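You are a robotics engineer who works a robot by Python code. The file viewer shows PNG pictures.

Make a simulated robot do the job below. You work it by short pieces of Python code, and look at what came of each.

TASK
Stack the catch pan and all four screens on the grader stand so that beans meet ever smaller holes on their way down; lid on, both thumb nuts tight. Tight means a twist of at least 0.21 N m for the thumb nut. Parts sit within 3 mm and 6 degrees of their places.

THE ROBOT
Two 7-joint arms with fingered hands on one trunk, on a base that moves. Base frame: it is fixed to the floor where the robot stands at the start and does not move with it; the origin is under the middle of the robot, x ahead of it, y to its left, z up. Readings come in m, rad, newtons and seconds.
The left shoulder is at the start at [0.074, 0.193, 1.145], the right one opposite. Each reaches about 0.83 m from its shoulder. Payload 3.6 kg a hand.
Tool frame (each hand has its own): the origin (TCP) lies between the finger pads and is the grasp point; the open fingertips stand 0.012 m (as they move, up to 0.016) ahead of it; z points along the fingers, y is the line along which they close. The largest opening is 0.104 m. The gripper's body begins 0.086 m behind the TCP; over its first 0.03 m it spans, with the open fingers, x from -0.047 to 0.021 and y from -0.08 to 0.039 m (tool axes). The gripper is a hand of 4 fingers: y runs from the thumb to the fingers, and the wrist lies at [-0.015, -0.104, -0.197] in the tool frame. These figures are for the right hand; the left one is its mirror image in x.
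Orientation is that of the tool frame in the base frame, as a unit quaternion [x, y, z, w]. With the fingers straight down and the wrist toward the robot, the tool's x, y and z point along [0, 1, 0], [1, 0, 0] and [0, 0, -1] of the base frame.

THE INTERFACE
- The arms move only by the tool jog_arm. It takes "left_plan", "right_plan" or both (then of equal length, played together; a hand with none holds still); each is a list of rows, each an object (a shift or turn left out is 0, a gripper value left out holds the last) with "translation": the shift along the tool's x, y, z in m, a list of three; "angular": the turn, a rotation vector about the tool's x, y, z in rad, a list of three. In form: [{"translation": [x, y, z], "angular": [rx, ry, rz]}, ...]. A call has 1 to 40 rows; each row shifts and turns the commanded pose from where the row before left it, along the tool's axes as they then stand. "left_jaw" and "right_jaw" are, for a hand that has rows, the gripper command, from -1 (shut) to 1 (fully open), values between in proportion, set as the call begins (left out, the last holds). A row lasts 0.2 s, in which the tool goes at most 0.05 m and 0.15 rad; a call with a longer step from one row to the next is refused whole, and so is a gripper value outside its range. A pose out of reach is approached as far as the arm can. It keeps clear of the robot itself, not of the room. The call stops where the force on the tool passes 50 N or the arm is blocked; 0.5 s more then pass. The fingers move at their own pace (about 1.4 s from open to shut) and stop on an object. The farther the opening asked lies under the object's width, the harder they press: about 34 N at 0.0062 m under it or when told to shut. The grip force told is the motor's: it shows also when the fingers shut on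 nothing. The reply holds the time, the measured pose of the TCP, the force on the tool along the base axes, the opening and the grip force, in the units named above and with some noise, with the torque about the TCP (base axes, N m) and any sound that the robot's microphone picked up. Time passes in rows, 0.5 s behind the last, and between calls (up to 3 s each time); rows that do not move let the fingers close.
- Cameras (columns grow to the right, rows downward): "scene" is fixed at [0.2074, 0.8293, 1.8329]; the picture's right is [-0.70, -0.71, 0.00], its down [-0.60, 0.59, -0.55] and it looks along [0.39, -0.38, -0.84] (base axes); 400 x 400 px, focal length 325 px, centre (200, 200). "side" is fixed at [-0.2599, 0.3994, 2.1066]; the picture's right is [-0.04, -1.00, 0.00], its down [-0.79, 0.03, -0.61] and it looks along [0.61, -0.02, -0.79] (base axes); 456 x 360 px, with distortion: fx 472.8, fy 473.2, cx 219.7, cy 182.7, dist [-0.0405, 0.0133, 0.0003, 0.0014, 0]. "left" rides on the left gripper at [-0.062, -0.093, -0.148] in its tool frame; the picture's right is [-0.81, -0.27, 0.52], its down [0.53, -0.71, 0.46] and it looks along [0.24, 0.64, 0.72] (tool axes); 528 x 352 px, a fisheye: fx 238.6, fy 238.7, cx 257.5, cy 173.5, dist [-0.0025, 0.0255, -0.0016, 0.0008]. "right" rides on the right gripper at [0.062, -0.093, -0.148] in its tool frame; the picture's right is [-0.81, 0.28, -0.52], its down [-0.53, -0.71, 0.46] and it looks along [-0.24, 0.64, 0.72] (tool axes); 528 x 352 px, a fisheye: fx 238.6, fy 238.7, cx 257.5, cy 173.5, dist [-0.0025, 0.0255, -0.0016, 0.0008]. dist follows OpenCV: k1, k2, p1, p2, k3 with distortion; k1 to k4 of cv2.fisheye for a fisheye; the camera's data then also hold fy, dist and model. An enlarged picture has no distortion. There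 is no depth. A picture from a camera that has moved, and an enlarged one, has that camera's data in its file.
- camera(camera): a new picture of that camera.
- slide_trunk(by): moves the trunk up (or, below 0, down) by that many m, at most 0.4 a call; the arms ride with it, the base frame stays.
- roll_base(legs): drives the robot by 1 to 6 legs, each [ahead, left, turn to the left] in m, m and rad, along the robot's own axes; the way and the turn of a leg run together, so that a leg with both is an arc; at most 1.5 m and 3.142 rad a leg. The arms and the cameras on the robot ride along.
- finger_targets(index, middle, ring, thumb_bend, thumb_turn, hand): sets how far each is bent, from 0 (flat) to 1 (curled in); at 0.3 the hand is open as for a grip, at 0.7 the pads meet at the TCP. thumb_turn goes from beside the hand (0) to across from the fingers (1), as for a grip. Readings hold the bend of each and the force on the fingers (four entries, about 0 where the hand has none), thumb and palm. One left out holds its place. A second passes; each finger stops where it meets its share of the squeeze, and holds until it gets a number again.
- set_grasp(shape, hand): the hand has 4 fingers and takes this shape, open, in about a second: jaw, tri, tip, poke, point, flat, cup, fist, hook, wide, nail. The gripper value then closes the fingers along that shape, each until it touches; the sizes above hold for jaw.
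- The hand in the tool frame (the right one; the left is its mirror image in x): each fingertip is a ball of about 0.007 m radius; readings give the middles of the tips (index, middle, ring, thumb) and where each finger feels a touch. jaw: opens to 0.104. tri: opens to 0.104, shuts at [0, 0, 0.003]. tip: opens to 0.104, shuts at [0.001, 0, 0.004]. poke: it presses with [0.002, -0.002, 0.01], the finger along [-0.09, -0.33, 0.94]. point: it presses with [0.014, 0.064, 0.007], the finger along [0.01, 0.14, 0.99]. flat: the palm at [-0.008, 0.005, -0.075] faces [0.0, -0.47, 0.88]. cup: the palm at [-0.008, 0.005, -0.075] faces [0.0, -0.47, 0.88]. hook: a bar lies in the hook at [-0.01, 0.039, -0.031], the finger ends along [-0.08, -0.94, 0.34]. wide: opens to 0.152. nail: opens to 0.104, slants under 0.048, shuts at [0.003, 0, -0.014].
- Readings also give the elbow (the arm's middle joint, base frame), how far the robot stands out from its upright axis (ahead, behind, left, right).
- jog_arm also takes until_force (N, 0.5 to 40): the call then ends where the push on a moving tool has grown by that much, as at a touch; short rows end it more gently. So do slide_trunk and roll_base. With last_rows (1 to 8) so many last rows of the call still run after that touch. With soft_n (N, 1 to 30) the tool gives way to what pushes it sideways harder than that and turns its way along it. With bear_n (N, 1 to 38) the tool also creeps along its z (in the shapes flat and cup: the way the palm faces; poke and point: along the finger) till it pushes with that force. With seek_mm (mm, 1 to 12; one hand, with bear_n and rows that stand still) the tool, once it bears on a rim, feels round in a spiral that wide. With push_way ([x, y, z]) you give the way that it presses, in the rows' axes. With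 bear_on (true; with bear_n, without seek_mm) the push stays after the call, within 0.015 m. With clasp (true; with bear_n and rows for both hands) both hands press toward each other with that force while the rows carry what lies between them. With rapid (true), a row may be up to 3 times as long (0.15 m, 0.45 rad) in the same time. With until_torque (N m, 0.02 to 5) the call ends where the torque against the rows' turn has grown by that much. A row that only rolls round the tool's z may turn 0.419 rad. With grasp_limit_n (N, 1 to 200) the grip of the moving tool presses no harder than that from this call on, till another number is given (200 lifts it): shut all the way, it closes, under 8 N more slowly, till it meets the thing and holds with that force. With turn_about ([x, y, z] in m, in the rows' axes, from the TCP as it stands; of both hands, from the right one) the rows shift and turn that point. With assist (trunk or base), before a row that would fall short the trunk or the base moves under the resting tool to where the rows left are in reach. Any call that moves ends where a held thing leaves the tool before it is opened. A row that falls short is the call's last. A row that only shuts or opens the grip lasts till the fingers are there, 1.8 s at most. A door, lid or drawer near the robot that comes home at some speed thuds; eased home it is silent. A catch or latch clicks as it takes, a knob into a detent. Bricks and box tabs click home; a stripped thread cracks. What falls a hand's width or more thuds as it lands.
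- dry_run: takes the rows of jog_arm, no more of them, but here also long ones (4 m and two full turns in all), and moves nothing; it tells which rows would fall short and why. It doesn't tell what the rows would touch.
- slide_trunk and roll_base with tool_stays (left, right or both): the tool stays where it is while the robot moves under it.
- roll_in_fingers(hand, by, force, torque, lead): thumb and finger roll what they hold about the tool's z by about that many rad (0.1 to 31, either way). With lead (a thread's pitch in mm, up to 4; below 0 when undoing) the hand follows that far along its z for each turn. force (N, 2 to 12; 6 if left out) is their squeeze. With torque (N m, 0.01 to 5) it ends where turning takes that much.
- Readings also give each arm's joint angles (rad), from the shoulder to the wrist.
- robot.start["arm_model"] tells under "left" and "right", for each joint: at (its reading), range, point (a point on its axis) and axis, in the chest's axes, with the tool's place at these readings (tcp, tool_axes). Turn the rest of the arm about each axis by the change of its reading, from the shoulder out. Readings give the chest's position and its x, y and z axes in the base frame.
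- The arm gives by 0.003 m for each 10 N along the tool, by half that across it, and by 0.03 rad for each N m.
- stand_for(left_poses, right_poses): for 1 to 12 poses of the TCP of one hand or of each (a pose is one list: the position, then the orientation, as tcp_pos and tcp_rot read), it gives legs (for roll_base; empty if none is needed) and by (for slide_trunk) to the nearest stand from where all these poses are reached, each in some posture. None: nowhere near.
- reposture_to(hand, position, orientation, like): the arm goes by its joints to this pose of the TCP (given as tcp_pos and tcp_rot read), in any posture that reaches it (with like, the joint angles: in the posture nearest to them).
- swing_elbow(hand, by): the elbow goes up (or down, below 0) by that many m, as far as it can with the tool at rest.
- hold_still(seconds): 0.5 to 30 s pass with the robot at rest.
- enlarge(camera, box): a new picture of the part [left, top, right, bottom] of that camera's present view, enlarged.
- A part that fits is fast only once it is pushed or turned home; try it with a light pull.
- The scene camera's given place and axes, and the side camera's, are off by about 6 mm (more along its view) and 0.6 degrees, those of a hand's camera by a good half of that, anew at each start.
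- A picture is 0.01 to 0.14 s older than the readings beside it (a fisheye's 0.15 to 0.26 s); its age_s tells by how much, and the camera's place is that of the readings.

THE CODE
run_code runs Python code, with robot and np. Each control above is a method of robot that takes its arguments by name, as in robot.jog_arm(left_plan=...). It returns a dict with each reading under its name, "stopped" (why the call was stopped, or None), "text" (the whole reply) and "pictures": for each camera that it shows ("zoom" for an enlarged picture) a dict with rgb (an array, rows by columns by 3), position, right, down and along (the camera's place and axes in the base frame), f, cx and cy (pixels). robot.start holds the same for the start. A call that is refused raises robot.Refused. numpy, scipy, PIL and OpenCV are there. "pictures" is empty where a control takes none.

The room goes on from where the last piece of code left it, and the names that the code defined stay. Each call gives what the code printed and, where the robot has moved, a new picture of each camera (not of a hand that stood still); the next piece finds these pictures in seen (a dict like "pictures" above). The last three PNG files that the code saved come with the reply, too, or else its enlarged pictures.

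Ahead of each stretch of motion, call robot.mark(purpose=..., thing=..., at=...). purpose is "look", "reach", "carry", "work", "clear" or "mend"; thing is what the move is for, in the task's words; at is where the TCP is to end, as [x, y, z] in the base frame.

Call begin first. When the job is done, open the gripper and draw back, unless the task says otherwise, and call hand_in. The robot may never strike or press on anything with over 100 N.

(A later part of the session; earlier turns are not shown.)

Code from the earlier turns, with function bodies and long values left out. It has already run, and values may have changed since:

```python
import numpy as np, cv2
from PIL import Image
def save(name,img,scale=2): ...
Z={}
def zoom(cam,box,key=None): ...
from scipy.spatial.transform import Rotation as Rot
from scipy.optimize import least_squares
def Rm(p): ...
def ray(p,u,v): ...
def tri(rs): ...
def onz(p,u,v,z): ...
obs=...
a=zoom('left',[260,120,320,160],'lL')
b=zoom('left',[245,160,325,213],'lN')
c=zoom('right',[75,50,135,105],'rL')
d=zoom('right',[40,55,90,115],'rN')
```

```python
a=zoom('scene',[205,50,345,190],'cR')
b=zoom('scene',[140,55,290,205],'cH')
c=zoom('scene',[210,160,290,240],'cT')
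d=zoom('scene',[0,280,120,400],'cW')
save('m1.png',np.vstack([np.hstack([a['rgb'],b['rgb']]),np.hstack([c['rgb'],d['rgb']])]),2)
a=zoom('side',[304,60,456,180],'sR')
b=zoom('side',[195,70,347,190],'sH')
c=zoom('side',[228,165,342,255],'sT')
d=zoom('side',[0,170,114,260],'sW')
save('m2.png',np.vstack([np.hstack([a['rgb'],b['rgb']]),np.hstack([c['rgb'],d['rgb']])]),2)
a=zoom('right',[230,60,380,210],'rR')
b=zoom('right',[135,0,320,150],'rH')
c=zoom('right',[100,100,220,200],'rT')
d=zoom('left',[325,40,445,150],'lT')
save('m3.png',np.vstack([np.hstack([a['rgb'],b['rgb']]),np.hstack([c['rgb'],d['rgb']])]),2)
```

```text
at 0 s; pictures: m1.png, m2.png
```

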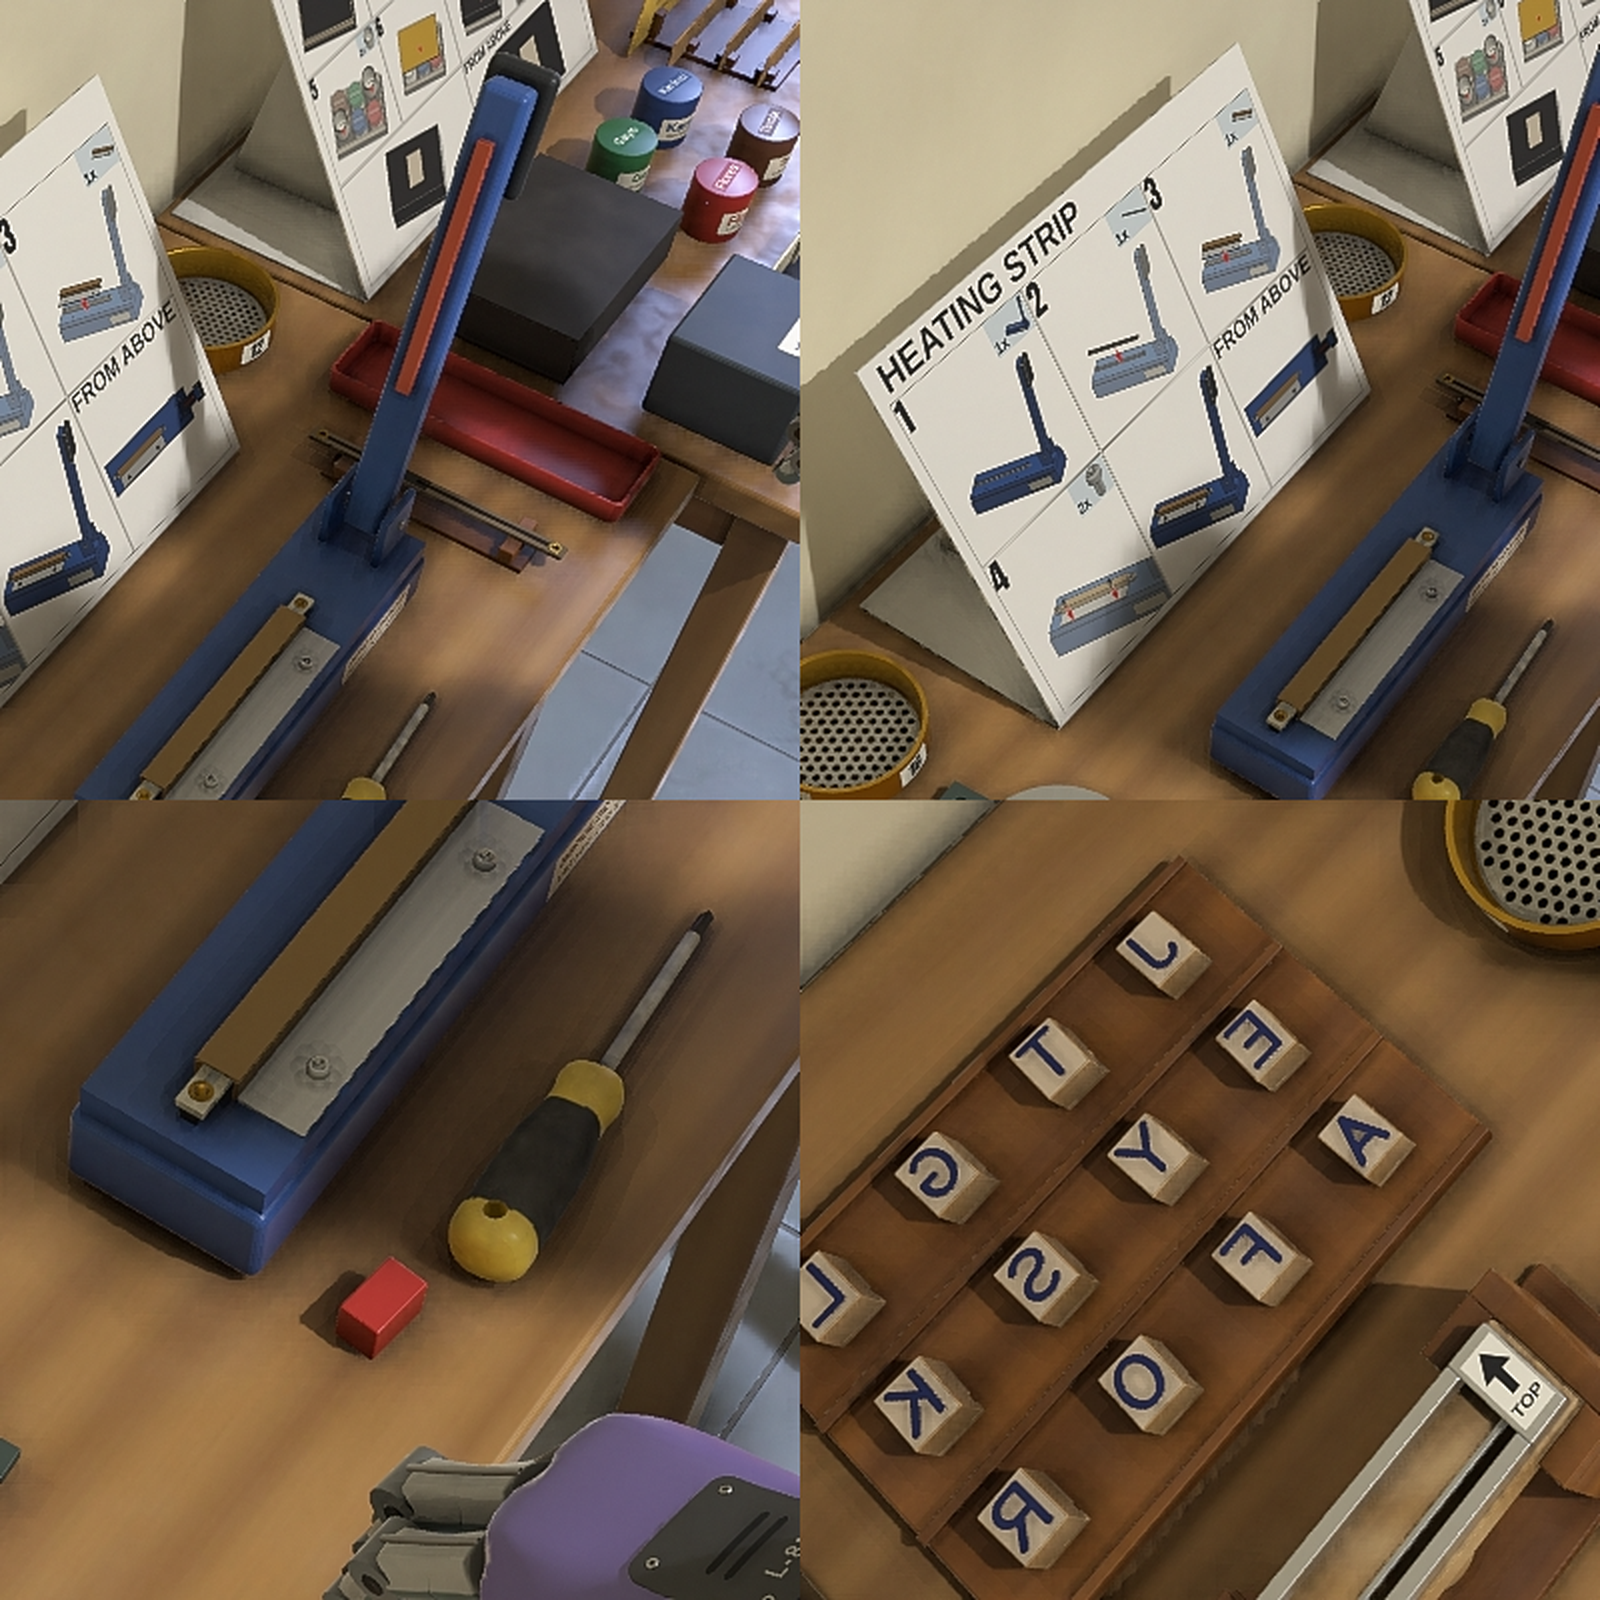

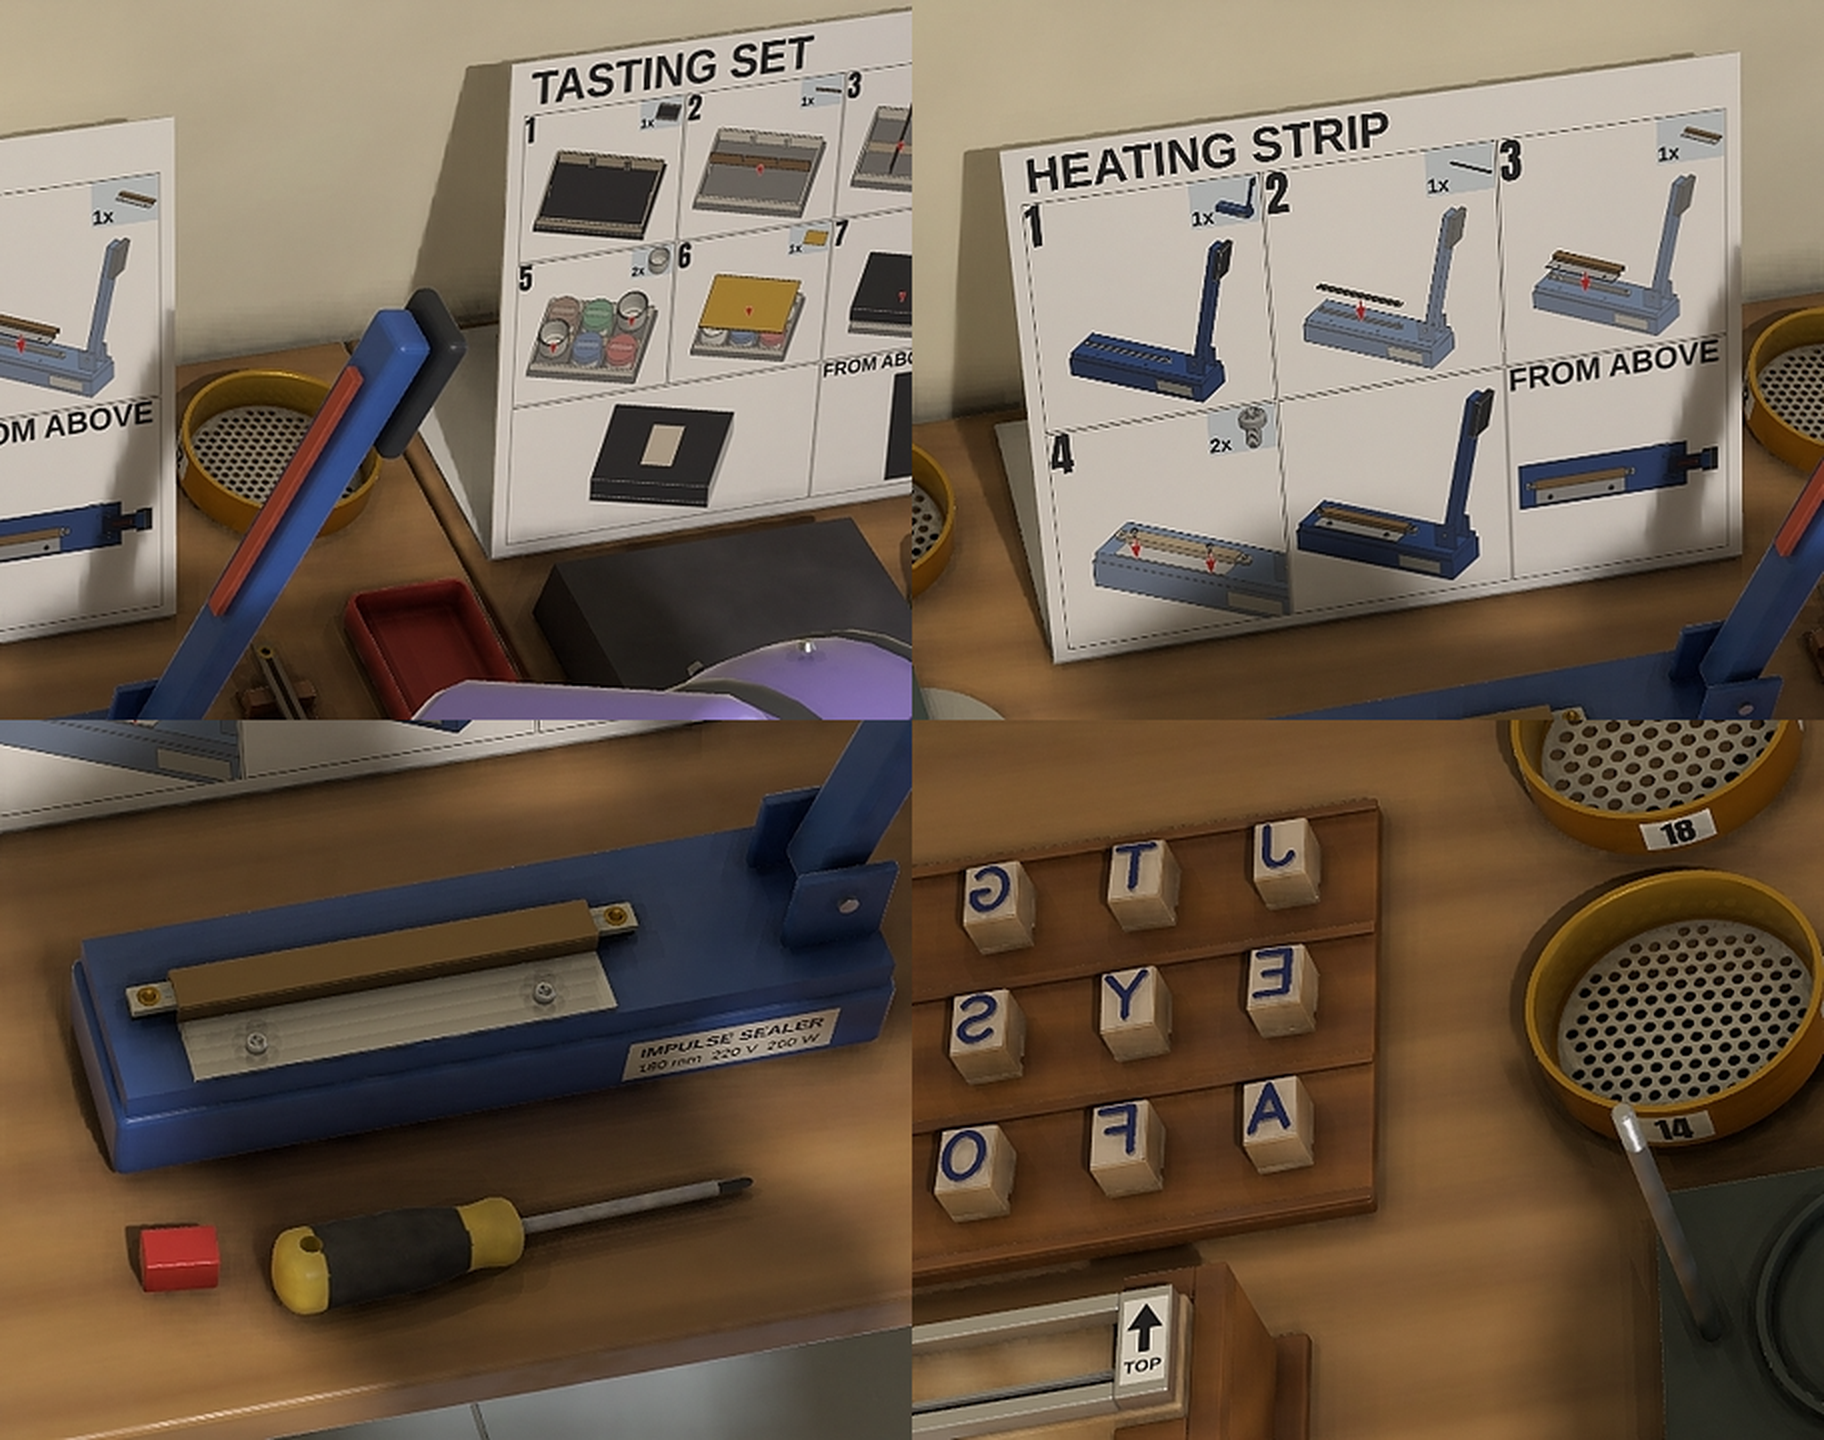

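View /workdir/runs/start0/m3.png

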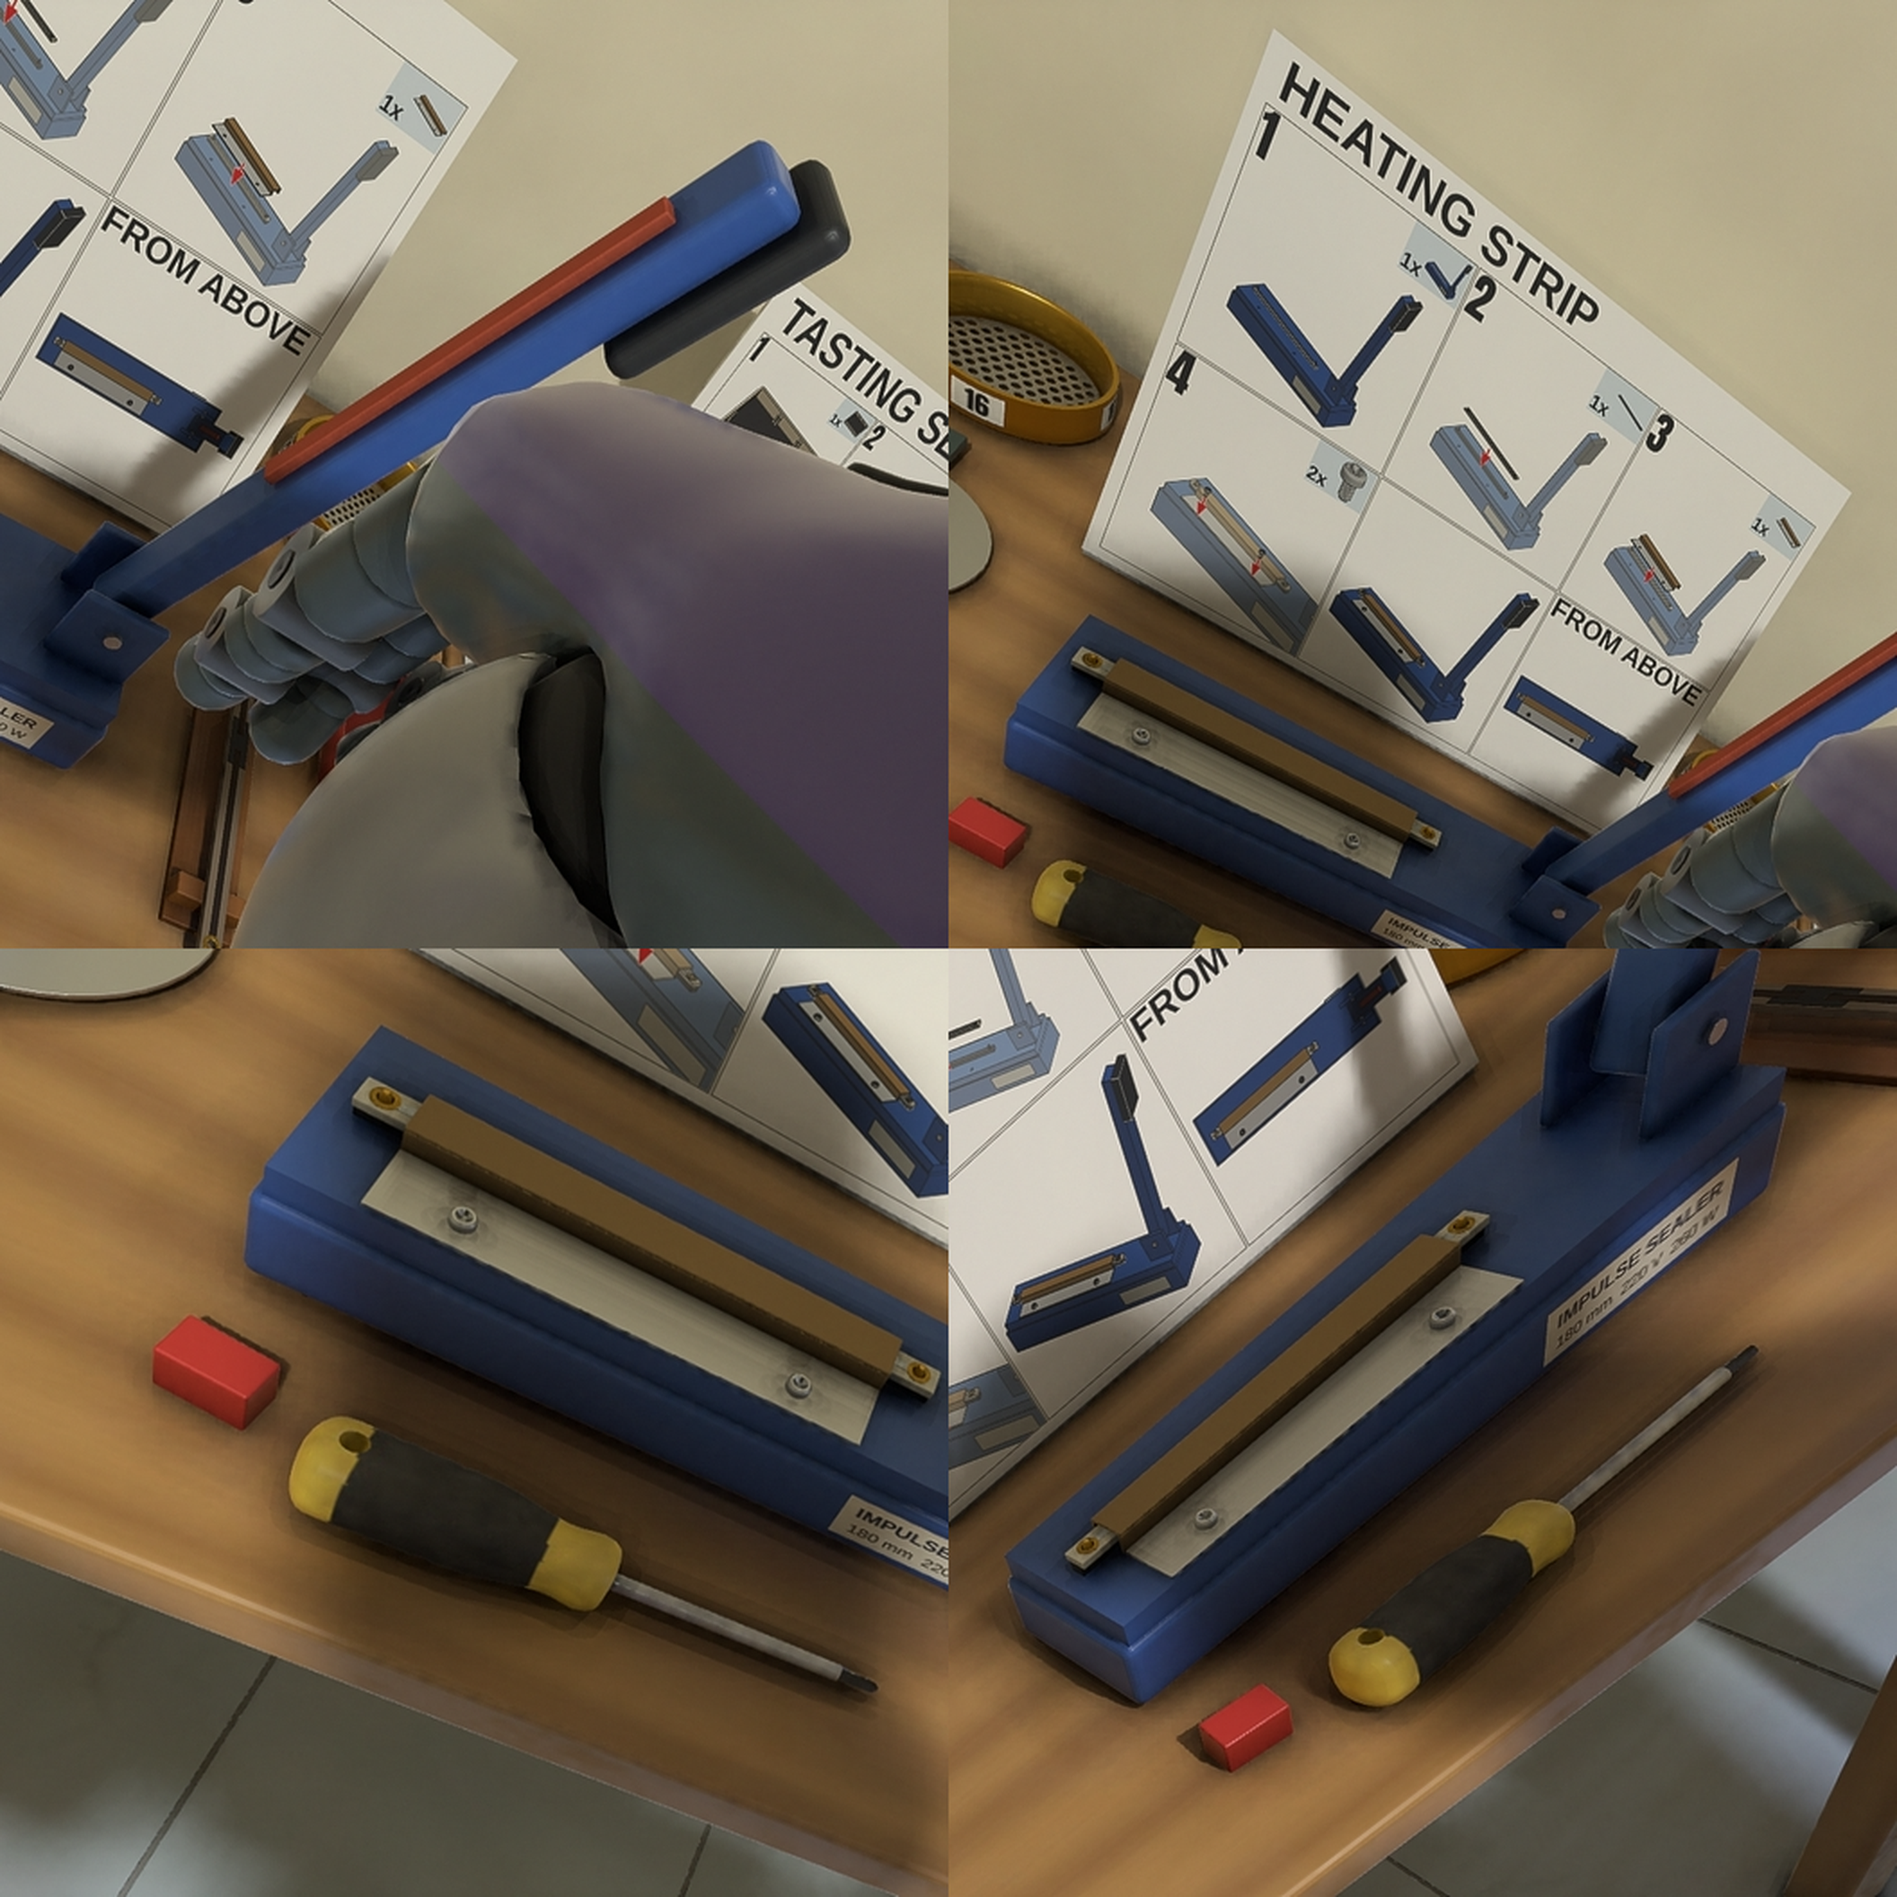

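```python
CAM={'c':'scene','s':'side','l':'left','r':'right'}
def o2(k,u,v,ox,oy,s=2): return (k,(u-ox)/s-0.25*(s>1),(v-oy)/s-0.25*(s>1))
cS=lambda u,v:o2('cS',u,v,0,0); cL=lambda u,v:o2('cL',u,v,800,0); cN=lambda u,v:o2('cN',u,v,800,800)
sS=lambda u,v:o2('sS',u,v,0,0); sL=lambda u,v:o2('sL',u,v,912,0); sN=lambda u,v:o2('sN',u,v,912,720)
cR=lambda u,v:o2('cR',u,v,0,0); cH=lambda u,v:o2('cH',u,v,800,0); cT=lambda u,v:o2('cT',u,v,0,800); cW=lambda u,v:o2('cW',u,v,800,800)
sR=lambda u,v:o2('sR',u,v,0,0); sH=lambda u,v:o2('sH',u,v,912,0); sT=lambda u,v:o2('sT',u,v,0,720); sW=lambda u,v:o2('sW',u,v,912,720)
S=966/528
rR=lambda u,v:o2('rR',u,v,0,0,S); rH=lambda u,v:o2('rH',u,v,966,0,S); rT=lambda u,v:o2('rT',u,v,0,966,S); lT=lambda u,v:o2('lT',u,v,966,966,S)
lL=lambda u,v:('lL',u,v); lN=lambda u,v:('lN',u-528,v); rL=lambda u,v:('rL',u,v-528); rN=lambda u,v:('rN',u-528,v-528)
obs={
'postRtop':[cN(1125,1161),sS(670,23),('rA',92,809-528)],
'postLtop':[cS(188,520),sS(93,119)],
'holeF':[cL(978,186),sL(1302,142),lL(142,131),rL(382,724)],
'holeN':[cL(1418,428),sL(1438,593),lL(429,370),rL(202,899)],
'knob':[cL(1192,270),sL(1366,316),lL(250,203),rL(297,768)],
'nut1':[cL(1002,640),sN(1090,933),lN(627,167),rN(816,689)],
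'nut2':[cL(1527,713),lN(951,277),rN(762,921)],
'cFR':[cN(993,1212),lN(617,263),rN(680,679)],
'cNR':[cN(1392,1496),('lB',825-528,356),('rA',163,1000-528)],
's1TL':[cH(857,371),sH(1001,152),rH(1297,30)],
's1TR':[cR(97,74),sR(174,117),rR(527,62)],
's1BL':[cH(1060,727),sH(1055,660),rH(1103,558),('lA',303,199)],
's1BR':[cR(239,450),sR(175,613),lT(1504,1082)],
'eyeL':[cT(200,1091),sT(148,996),rT(391,1117),lT(1107,1574)],
'eyeR':[cR(301,603),sT(615,915),rT(935,1396),lT(1491,1248)],
'scrL':[cT(319,1065),sT(256,1042),rT(472,1239),lT(1228,1544)],
'scrR':[cT(485,858),sT(543,991),rT(814,1408),lT(1468,1339)],
'tip':[cT(711,911),sT(752,1183),rT(893,1719),lT(1789,1373)],
'dhole':[cT(495,1210),sT(311,1245),rT(361,1469),lT(1397,1666)],
'pin':[cR(402,525),sT(847,905),rR(114,654),lT(1749,1050)],
's2BL':[cR(366,298),sR(493,557)],
's2TL':[sR(513,66),('lC',681-528,667-528)],
'O':[cW(1139,1382),sW(963,1154)],
'arrow':[cW(1484,1350),sW(1146,1303)],
'Y':[cW(1147,1156),sW(1127,996)],
'redTop':[cR(483,141),sR(354,371),rR(682,207)],
}
for k in Z: Z[k]['cam']=CAM[k[0]]
COR={c:np.zeros(6) for c in CAM.values()}
def corr(p,cor=None):
    c=(cor or COR)[p['cam']]
    R=Rm(p); U,_,Vt=np.linalg.svd(R); R=U@Vt
    return np.array(p['position'])+R@c[:3], R@Rot.from_rotvec(c[3:]).as_matrix()
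def proj(p,X,cor=None):
    o,R=corr(p,cor); x=(np.atleast_2d(X)-o)@R
    if p.get('model')=='fisheye':
        r=np.hypot(x[:,0],x[:,1]); th=np.arctan2(r,x[:,2]); k=p['dist']
        td=th*(1+k[0]*th**2+k[1]*th**4+k[2]*th**6+k[3]*th**8)
        return np.c_[p['f']*td*x[:,0]/r+p['cx'],p['fy']*td*x[:,1]/r+p['cy']]
    if p.get('model')=='radial':
        K=np.array([[p['f'],0,p['cx']],[0,p['fy'],p['cy']],[0,0,1]])
        return cv2.projectPoints(x,np.zeros(3),np.zeros(3),K,np.array(p['dist']))[0][:,0]
    return np.c_[p['f']*x[:,0]/x[:,2]+p['cx'],p['f']*x[:,1]/x[:,2]+p['cy']]
ray0=ray
def cray(p,u,v):
    o,d=ray0(p,u,v); dc=np.linalg.solve(Rm(p),d); o2_,R=corr(p); d=R@dc
    return o2_,d/np.linalg.norm(d)
def onz(p,u,v,z):
    o,d=cray(p,u,v); return o+d*(z-o[2])/d[2]
names=list(obs); cams=list(COR)
X0=np.array([tri([ray0(Z[c],u,v) for c,u,v in obs[k]])[0] for k in names])
def res(x):
    cor={c:x[6*i:6*i+6] for i,c in enumerate(cams)}; X=x[24:].reshape(-1,3); P=dict(zip(names,X)); r=[]
    for k in names:
        for c,u,v in obs[k]: r+=list((proj(Z[c],P[k],cor)[0]-[u+.5,v+.5])/0.9)
    for c in cams:
        s=1 if c in('scene','side') else .6
        r+=list(cor[c][:3]/(np.array([.004,.004,.006])*s))+list(cor[c][3:]/(0.007*s))
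    for a,b in [('postRtop','postLtop'),('holeF','holeN'),('nut1','nut2'),('cFR','cNR'),('s1TL','s1TR'),('s1BL','s1BR'),('eyeL','eyeR'),('scrL','scrR')]:
        r.append((P[a][2]-P[b][2])/0.0004)
    return np.array(r)
sol=least_squares(res,np.r_[np.zeros(24),X0.ravel()],loss='soft_l1',x_scale=0.01)
for i,c in enumerate(cams): COR[c]=sol.x[6*i:6*i+6]; print(c,COR[c][:3]*1000,np.degrees(COR[c][3:]))
P=dict(zip(names,sol.x[24:].reshape(-1,3)))
for k in names: print(k,P[k],[np.round(proj(Z[c],P[k])[0]-[u+.5,v+.5],1).tolist() for c,u,v in obs[k]])
print(np.linalg.norm(P['holeF']-P['holeN']),np.linalg.norm(P['postRtop']-P['postLtop']))
```

```text
scene [-1.5629 -0.5866  1.018 ] [ 0.0334 -0.4073 -0.0705]
side [-1.2823 -1.6756  2.6043] [-0.2979 -0.172  -0.1073]
left [-0.4273 -0.3583  1.6413] [0.0547 0.0066 0.0468]
right [ 0.2207  3.1408 -3.744 ] [ 0.0779  0.047  -0.1645]
postRtop [0.5128 0.5899 0.9796] [[-0.1, -0.4], [-0.3, 0.5], [0.1, 0.0]]
postLtop [0.4873 0.7478 0.9796] [[0.3, 0.3], [-0.0, -0.6]]
holeF [0.7477 0.4664 0.8133] [[-0.1, 0.1], [-0.0, 0.4], [0.3, -0.0], [0.2, -1.2]]
holeN [0.5917 0.4296 0.8134] [[-0.4, 0.3], [-0.5, -0.6], [0.9, 0.1], [-0.0, -0.2]]
knob [0.669  0.4476 0.8337] [[0.6, 0.6], [0.0, 2.0], [-2.1, -0.5], [0.5, 0.3]]
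nut1 [0.6268 0.5641 0.8137] [[-0.3, -0.1], [0.5, -0.8], [1.0, 0.1], [-0.6, -0.6]]
nut2 [0.5047 0.4727 0.8139] [[-0.4, -0.0], [0.1, 0.4], [0.2, 0.1]]
cFR [0.5856 0.5819 0.817 ] [[-1.0, 0.1], [-0.1, 0.3], [0.1, 2.8]]
cNR [0.4473 0.558  0.8159] [[3.8, -0.5], [-2.7, -1.1], [-9.7, -0.4]]
s1TL [0.8984 0.3912 1.0636] [[-0.4, 0.9], [0.3, -0.1], [0.1, 0.2]]
s1TR [ 0.9642 -0.0237  1.0635] [[0.2, 0.2], [0.3, 0.1], [0.2, -0.7]]
s1BL [0.7501 0.3678 0.8034] [[0.2, 0.0], [0.3, 0.5], [0.0, 0.4], [-2.0, -0.3]]
s1BR [ 0.8162 -0.046   0.8034] [[-0.0, -1.2], [-0.3, -0.0], [0.3, 0.4]]
eyeL [0.6189 0.2837 0.8678] [[0.1, -0.0], [-0.1, -0.2], [-0.0, -0.0], [0.2, 0.1]]
eyeR [0.6513 0.0901 0.8678] [[0.1, 0.0], [0.0, 0.7], [0.1, 0.4], [-1.0, -0.5]]
scrL [0.5985 0.2413 0.8625] [[-0.1, 0.0], [0.2, -0.3], [-0.2, 0.1], [0.1, 0.1]]
scrR [0.6188 0.1233 0.8625] [[-0.2, -0.3], [0.1, 0.1], [-0.1, -0.3], [0.4, 0.2]]
tip [0.5617 0.0382 0.8045] [[-0.1, 0.6], [-0.2, -0.8], [-0.1, 0.6], [-0.0, -0.3]]
dhole [0.5227 0.2245 0.8304] [[0.1, -0.3], [-0.2, -0.4], [0.0, 0.0], [0.1, 0.6]]
pin [ 0.6404 -0.0004  0.885 ] [[0.0, -0.2], [0.6, 0.4], [-0.1, -0.5], [-0.1, 0.1]]
s2BL [ 0.857  -0.2523  0.8   ] [[0.1, 0.5], [0.1, -0.4]]
s2TL [ 1.003  -0.2269  1.0618] [[0.0, 0.0], [-0.0, -0.0]]
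O [0.572  1.0553 0.8361] [[0.0, -0.3], [-0.2, 0.2]]
arrow [0.4653 0.9403 0.895 ] [[-0.0, 1.0], [0.6, -0.5]]
Y [0.6497 1.0076 0.8327] [[-0.0, -1.1], [-0.5, 0.6]]
redTop [ 0.6749 -0.0391  1.1523] [[0.3, -0.4], [-0.3, -0.1], [-0.1, 0.2]]
0.16024601329514113 0.1600069093940631
at 0 s; pictures: none, as the robot has not moved
```

```python
from scipy.ndimage import map_coordinates, gaussian_filter
def circ(c,r,n=120,a0=0,a1=2*np.pi):
    t=np.linspace(a0,a1,n); return np.c_[c[0]+r*np.cos(t),c[1]+r*np.sin(t),np.full(n,c[2])]
def overlay(p,curves,s=2,cols=None,crop=None):
    im=np.array(Image.fromarray(p['rgb']).resize((p['rgb'].shape[1]*s,p['rgb'].shape[0]*s),Image.BICUBIC))
    for i,X in enumerate(curves):
        col=(cols or [(255,0,0),(0,255,0),(0,255,255),(255,0,255),(255,255,0)])[i%(len(cols) if cols else 5)]
        for u,v in proj(p,X)*s-0.5:
            if abs(u)<5000 and abs(v)<5000: cv2.circle(im,(int(round(u*16)),int(round(v*16))),16,col,-1,cv2.LINE_AA,4)
    return im
def mosaic(name,ims,ncol=2):
    h=max(i.shape[0] for i in ims); w=max(i.shape[1] for i in ims); nr=-(-len(ims)//ncol)
    M=np.zeros((h*nr,w*ncol,3),np.uint8)
    for k,i in enumerate(ims): M[(k//ncol)*h:(k//ncol)*h+i.shape[0],(k%ncol)*w:(k%ncol)*w+i.shape[1]]=i
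    Image.fromarray(M).save(name)
def fitcirc_pts(ptsets,z0):
    # ptsets: list of (pic, [(u,v)...]) on one horizontal circle
    def r(x):
        out=[]
        for p,pts in ptsets:
            for u,v in pts:
                X=onz(p,u,v,x[2]); out.append(np.hypot(*(X[:2]-x[:2]))-x[3])
        return np.array(out)*1000
    X=np.array([onz(ptsets[0][0],u,v,z0) for u,v in ptsets[0][1]]).mean(0)
    s=least_squares(r,[X[0],X[1],z0,0.055],x_scale=0.01); return s.x,np.round(s.fun,1)
pan=fitcirc_pts([(Z['cP'],[(u/2,(v-800)/2) for u,v in [(425,1011),(614,1180),(380,1385),(190,1225),(550,1055),(250,1345),(560,1305)]]),
 (Z['sP'],[(u/2,(v-720)/2) for u,v in [(485,888),(679,1045),(445,1225),(248,1075),(620,932),(320,1190),(610,1168)]])],0.83)
print(pan)
s18=fitcirc_pts([(Z['cA'],[(197,76),(303,168),(180,284),(78,195)]),(Z['sA'],[(205,58),(302,140),(195,222),(88,156)])],0.83);print(s18)
s14=fitcirc_pts([(Z['cB'],[(610-400,73),(716-400,175),(595-400,298),(482-400,197)]),(Z['sB'],[(675-456,52),(780-456,138),(665-456,231),(556-456,160)])],0.83);print(s14)
s16=fitcirc_pts([(Z['cC'],[(200,500-400),(294,575-400),(190,660-400),(96,585-400)]),(Z['sC'],[(232,430-360),(336,510-360),(232,590-360),(129,510-360)])],0.83);print(s16)
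```

```text
(array([0.7589, 0.6237, 0.8302, 0.0616]), array([ 0.4,  0.4, -0. , -0.2, -0.7,  0.3,  0. ,  0.3,  0.2,  0.1,  0.1, -0.4, -0.6,  0.1]))
(array([0.7999, 0.8082, 0.8305, 0.0624]), array([ 0.2, -0.6,  0.6, -0.7,  0.3,  0.1,  0.1, -0. ]))
(array([0.6469, 0.7794, 0.8327, 0.0613]), array([-0.4,  0.3,  0.7,  0.3, -0.2,  0.5, -0.9, -0.3]))
(array([0.8493, 0.4859, 0.8308, 0.062 ]), array([ 0.2,  0.1, -1.3,  0.4,  0.1, -0.8,  1.4, -0.1]))
at 0 s; pictures: none, as the robot has not moved
```

```python
a=zoom('right',[66,18,110,56],'rP')
b=zoom('right',[116,26,158,62],'r16')
c=zoom('right',[8,10,58,55],'r14')
d=zoom('left',[238,88,282,128],'l16')
mosaic('m1.png',[overlay(p,[]) for p in (a,b,c,d)])
e=zoom('right',[0,45,56,105],'rS')
f=zoom('scene',[140,255,207,322],'cS2')
g=zoom('side',[85,208,161,268],'sS2')
h=zoom('scene',[215,75,282,142],'cD2')
mosaic('m2.png',[overlay(p,[]) for p in (e,f,g,h)])
for k in Z: Z[k]['cam']=CAM[k[0]]
```

```text
at 0 s; pictures: none, as the robot has not moved
```

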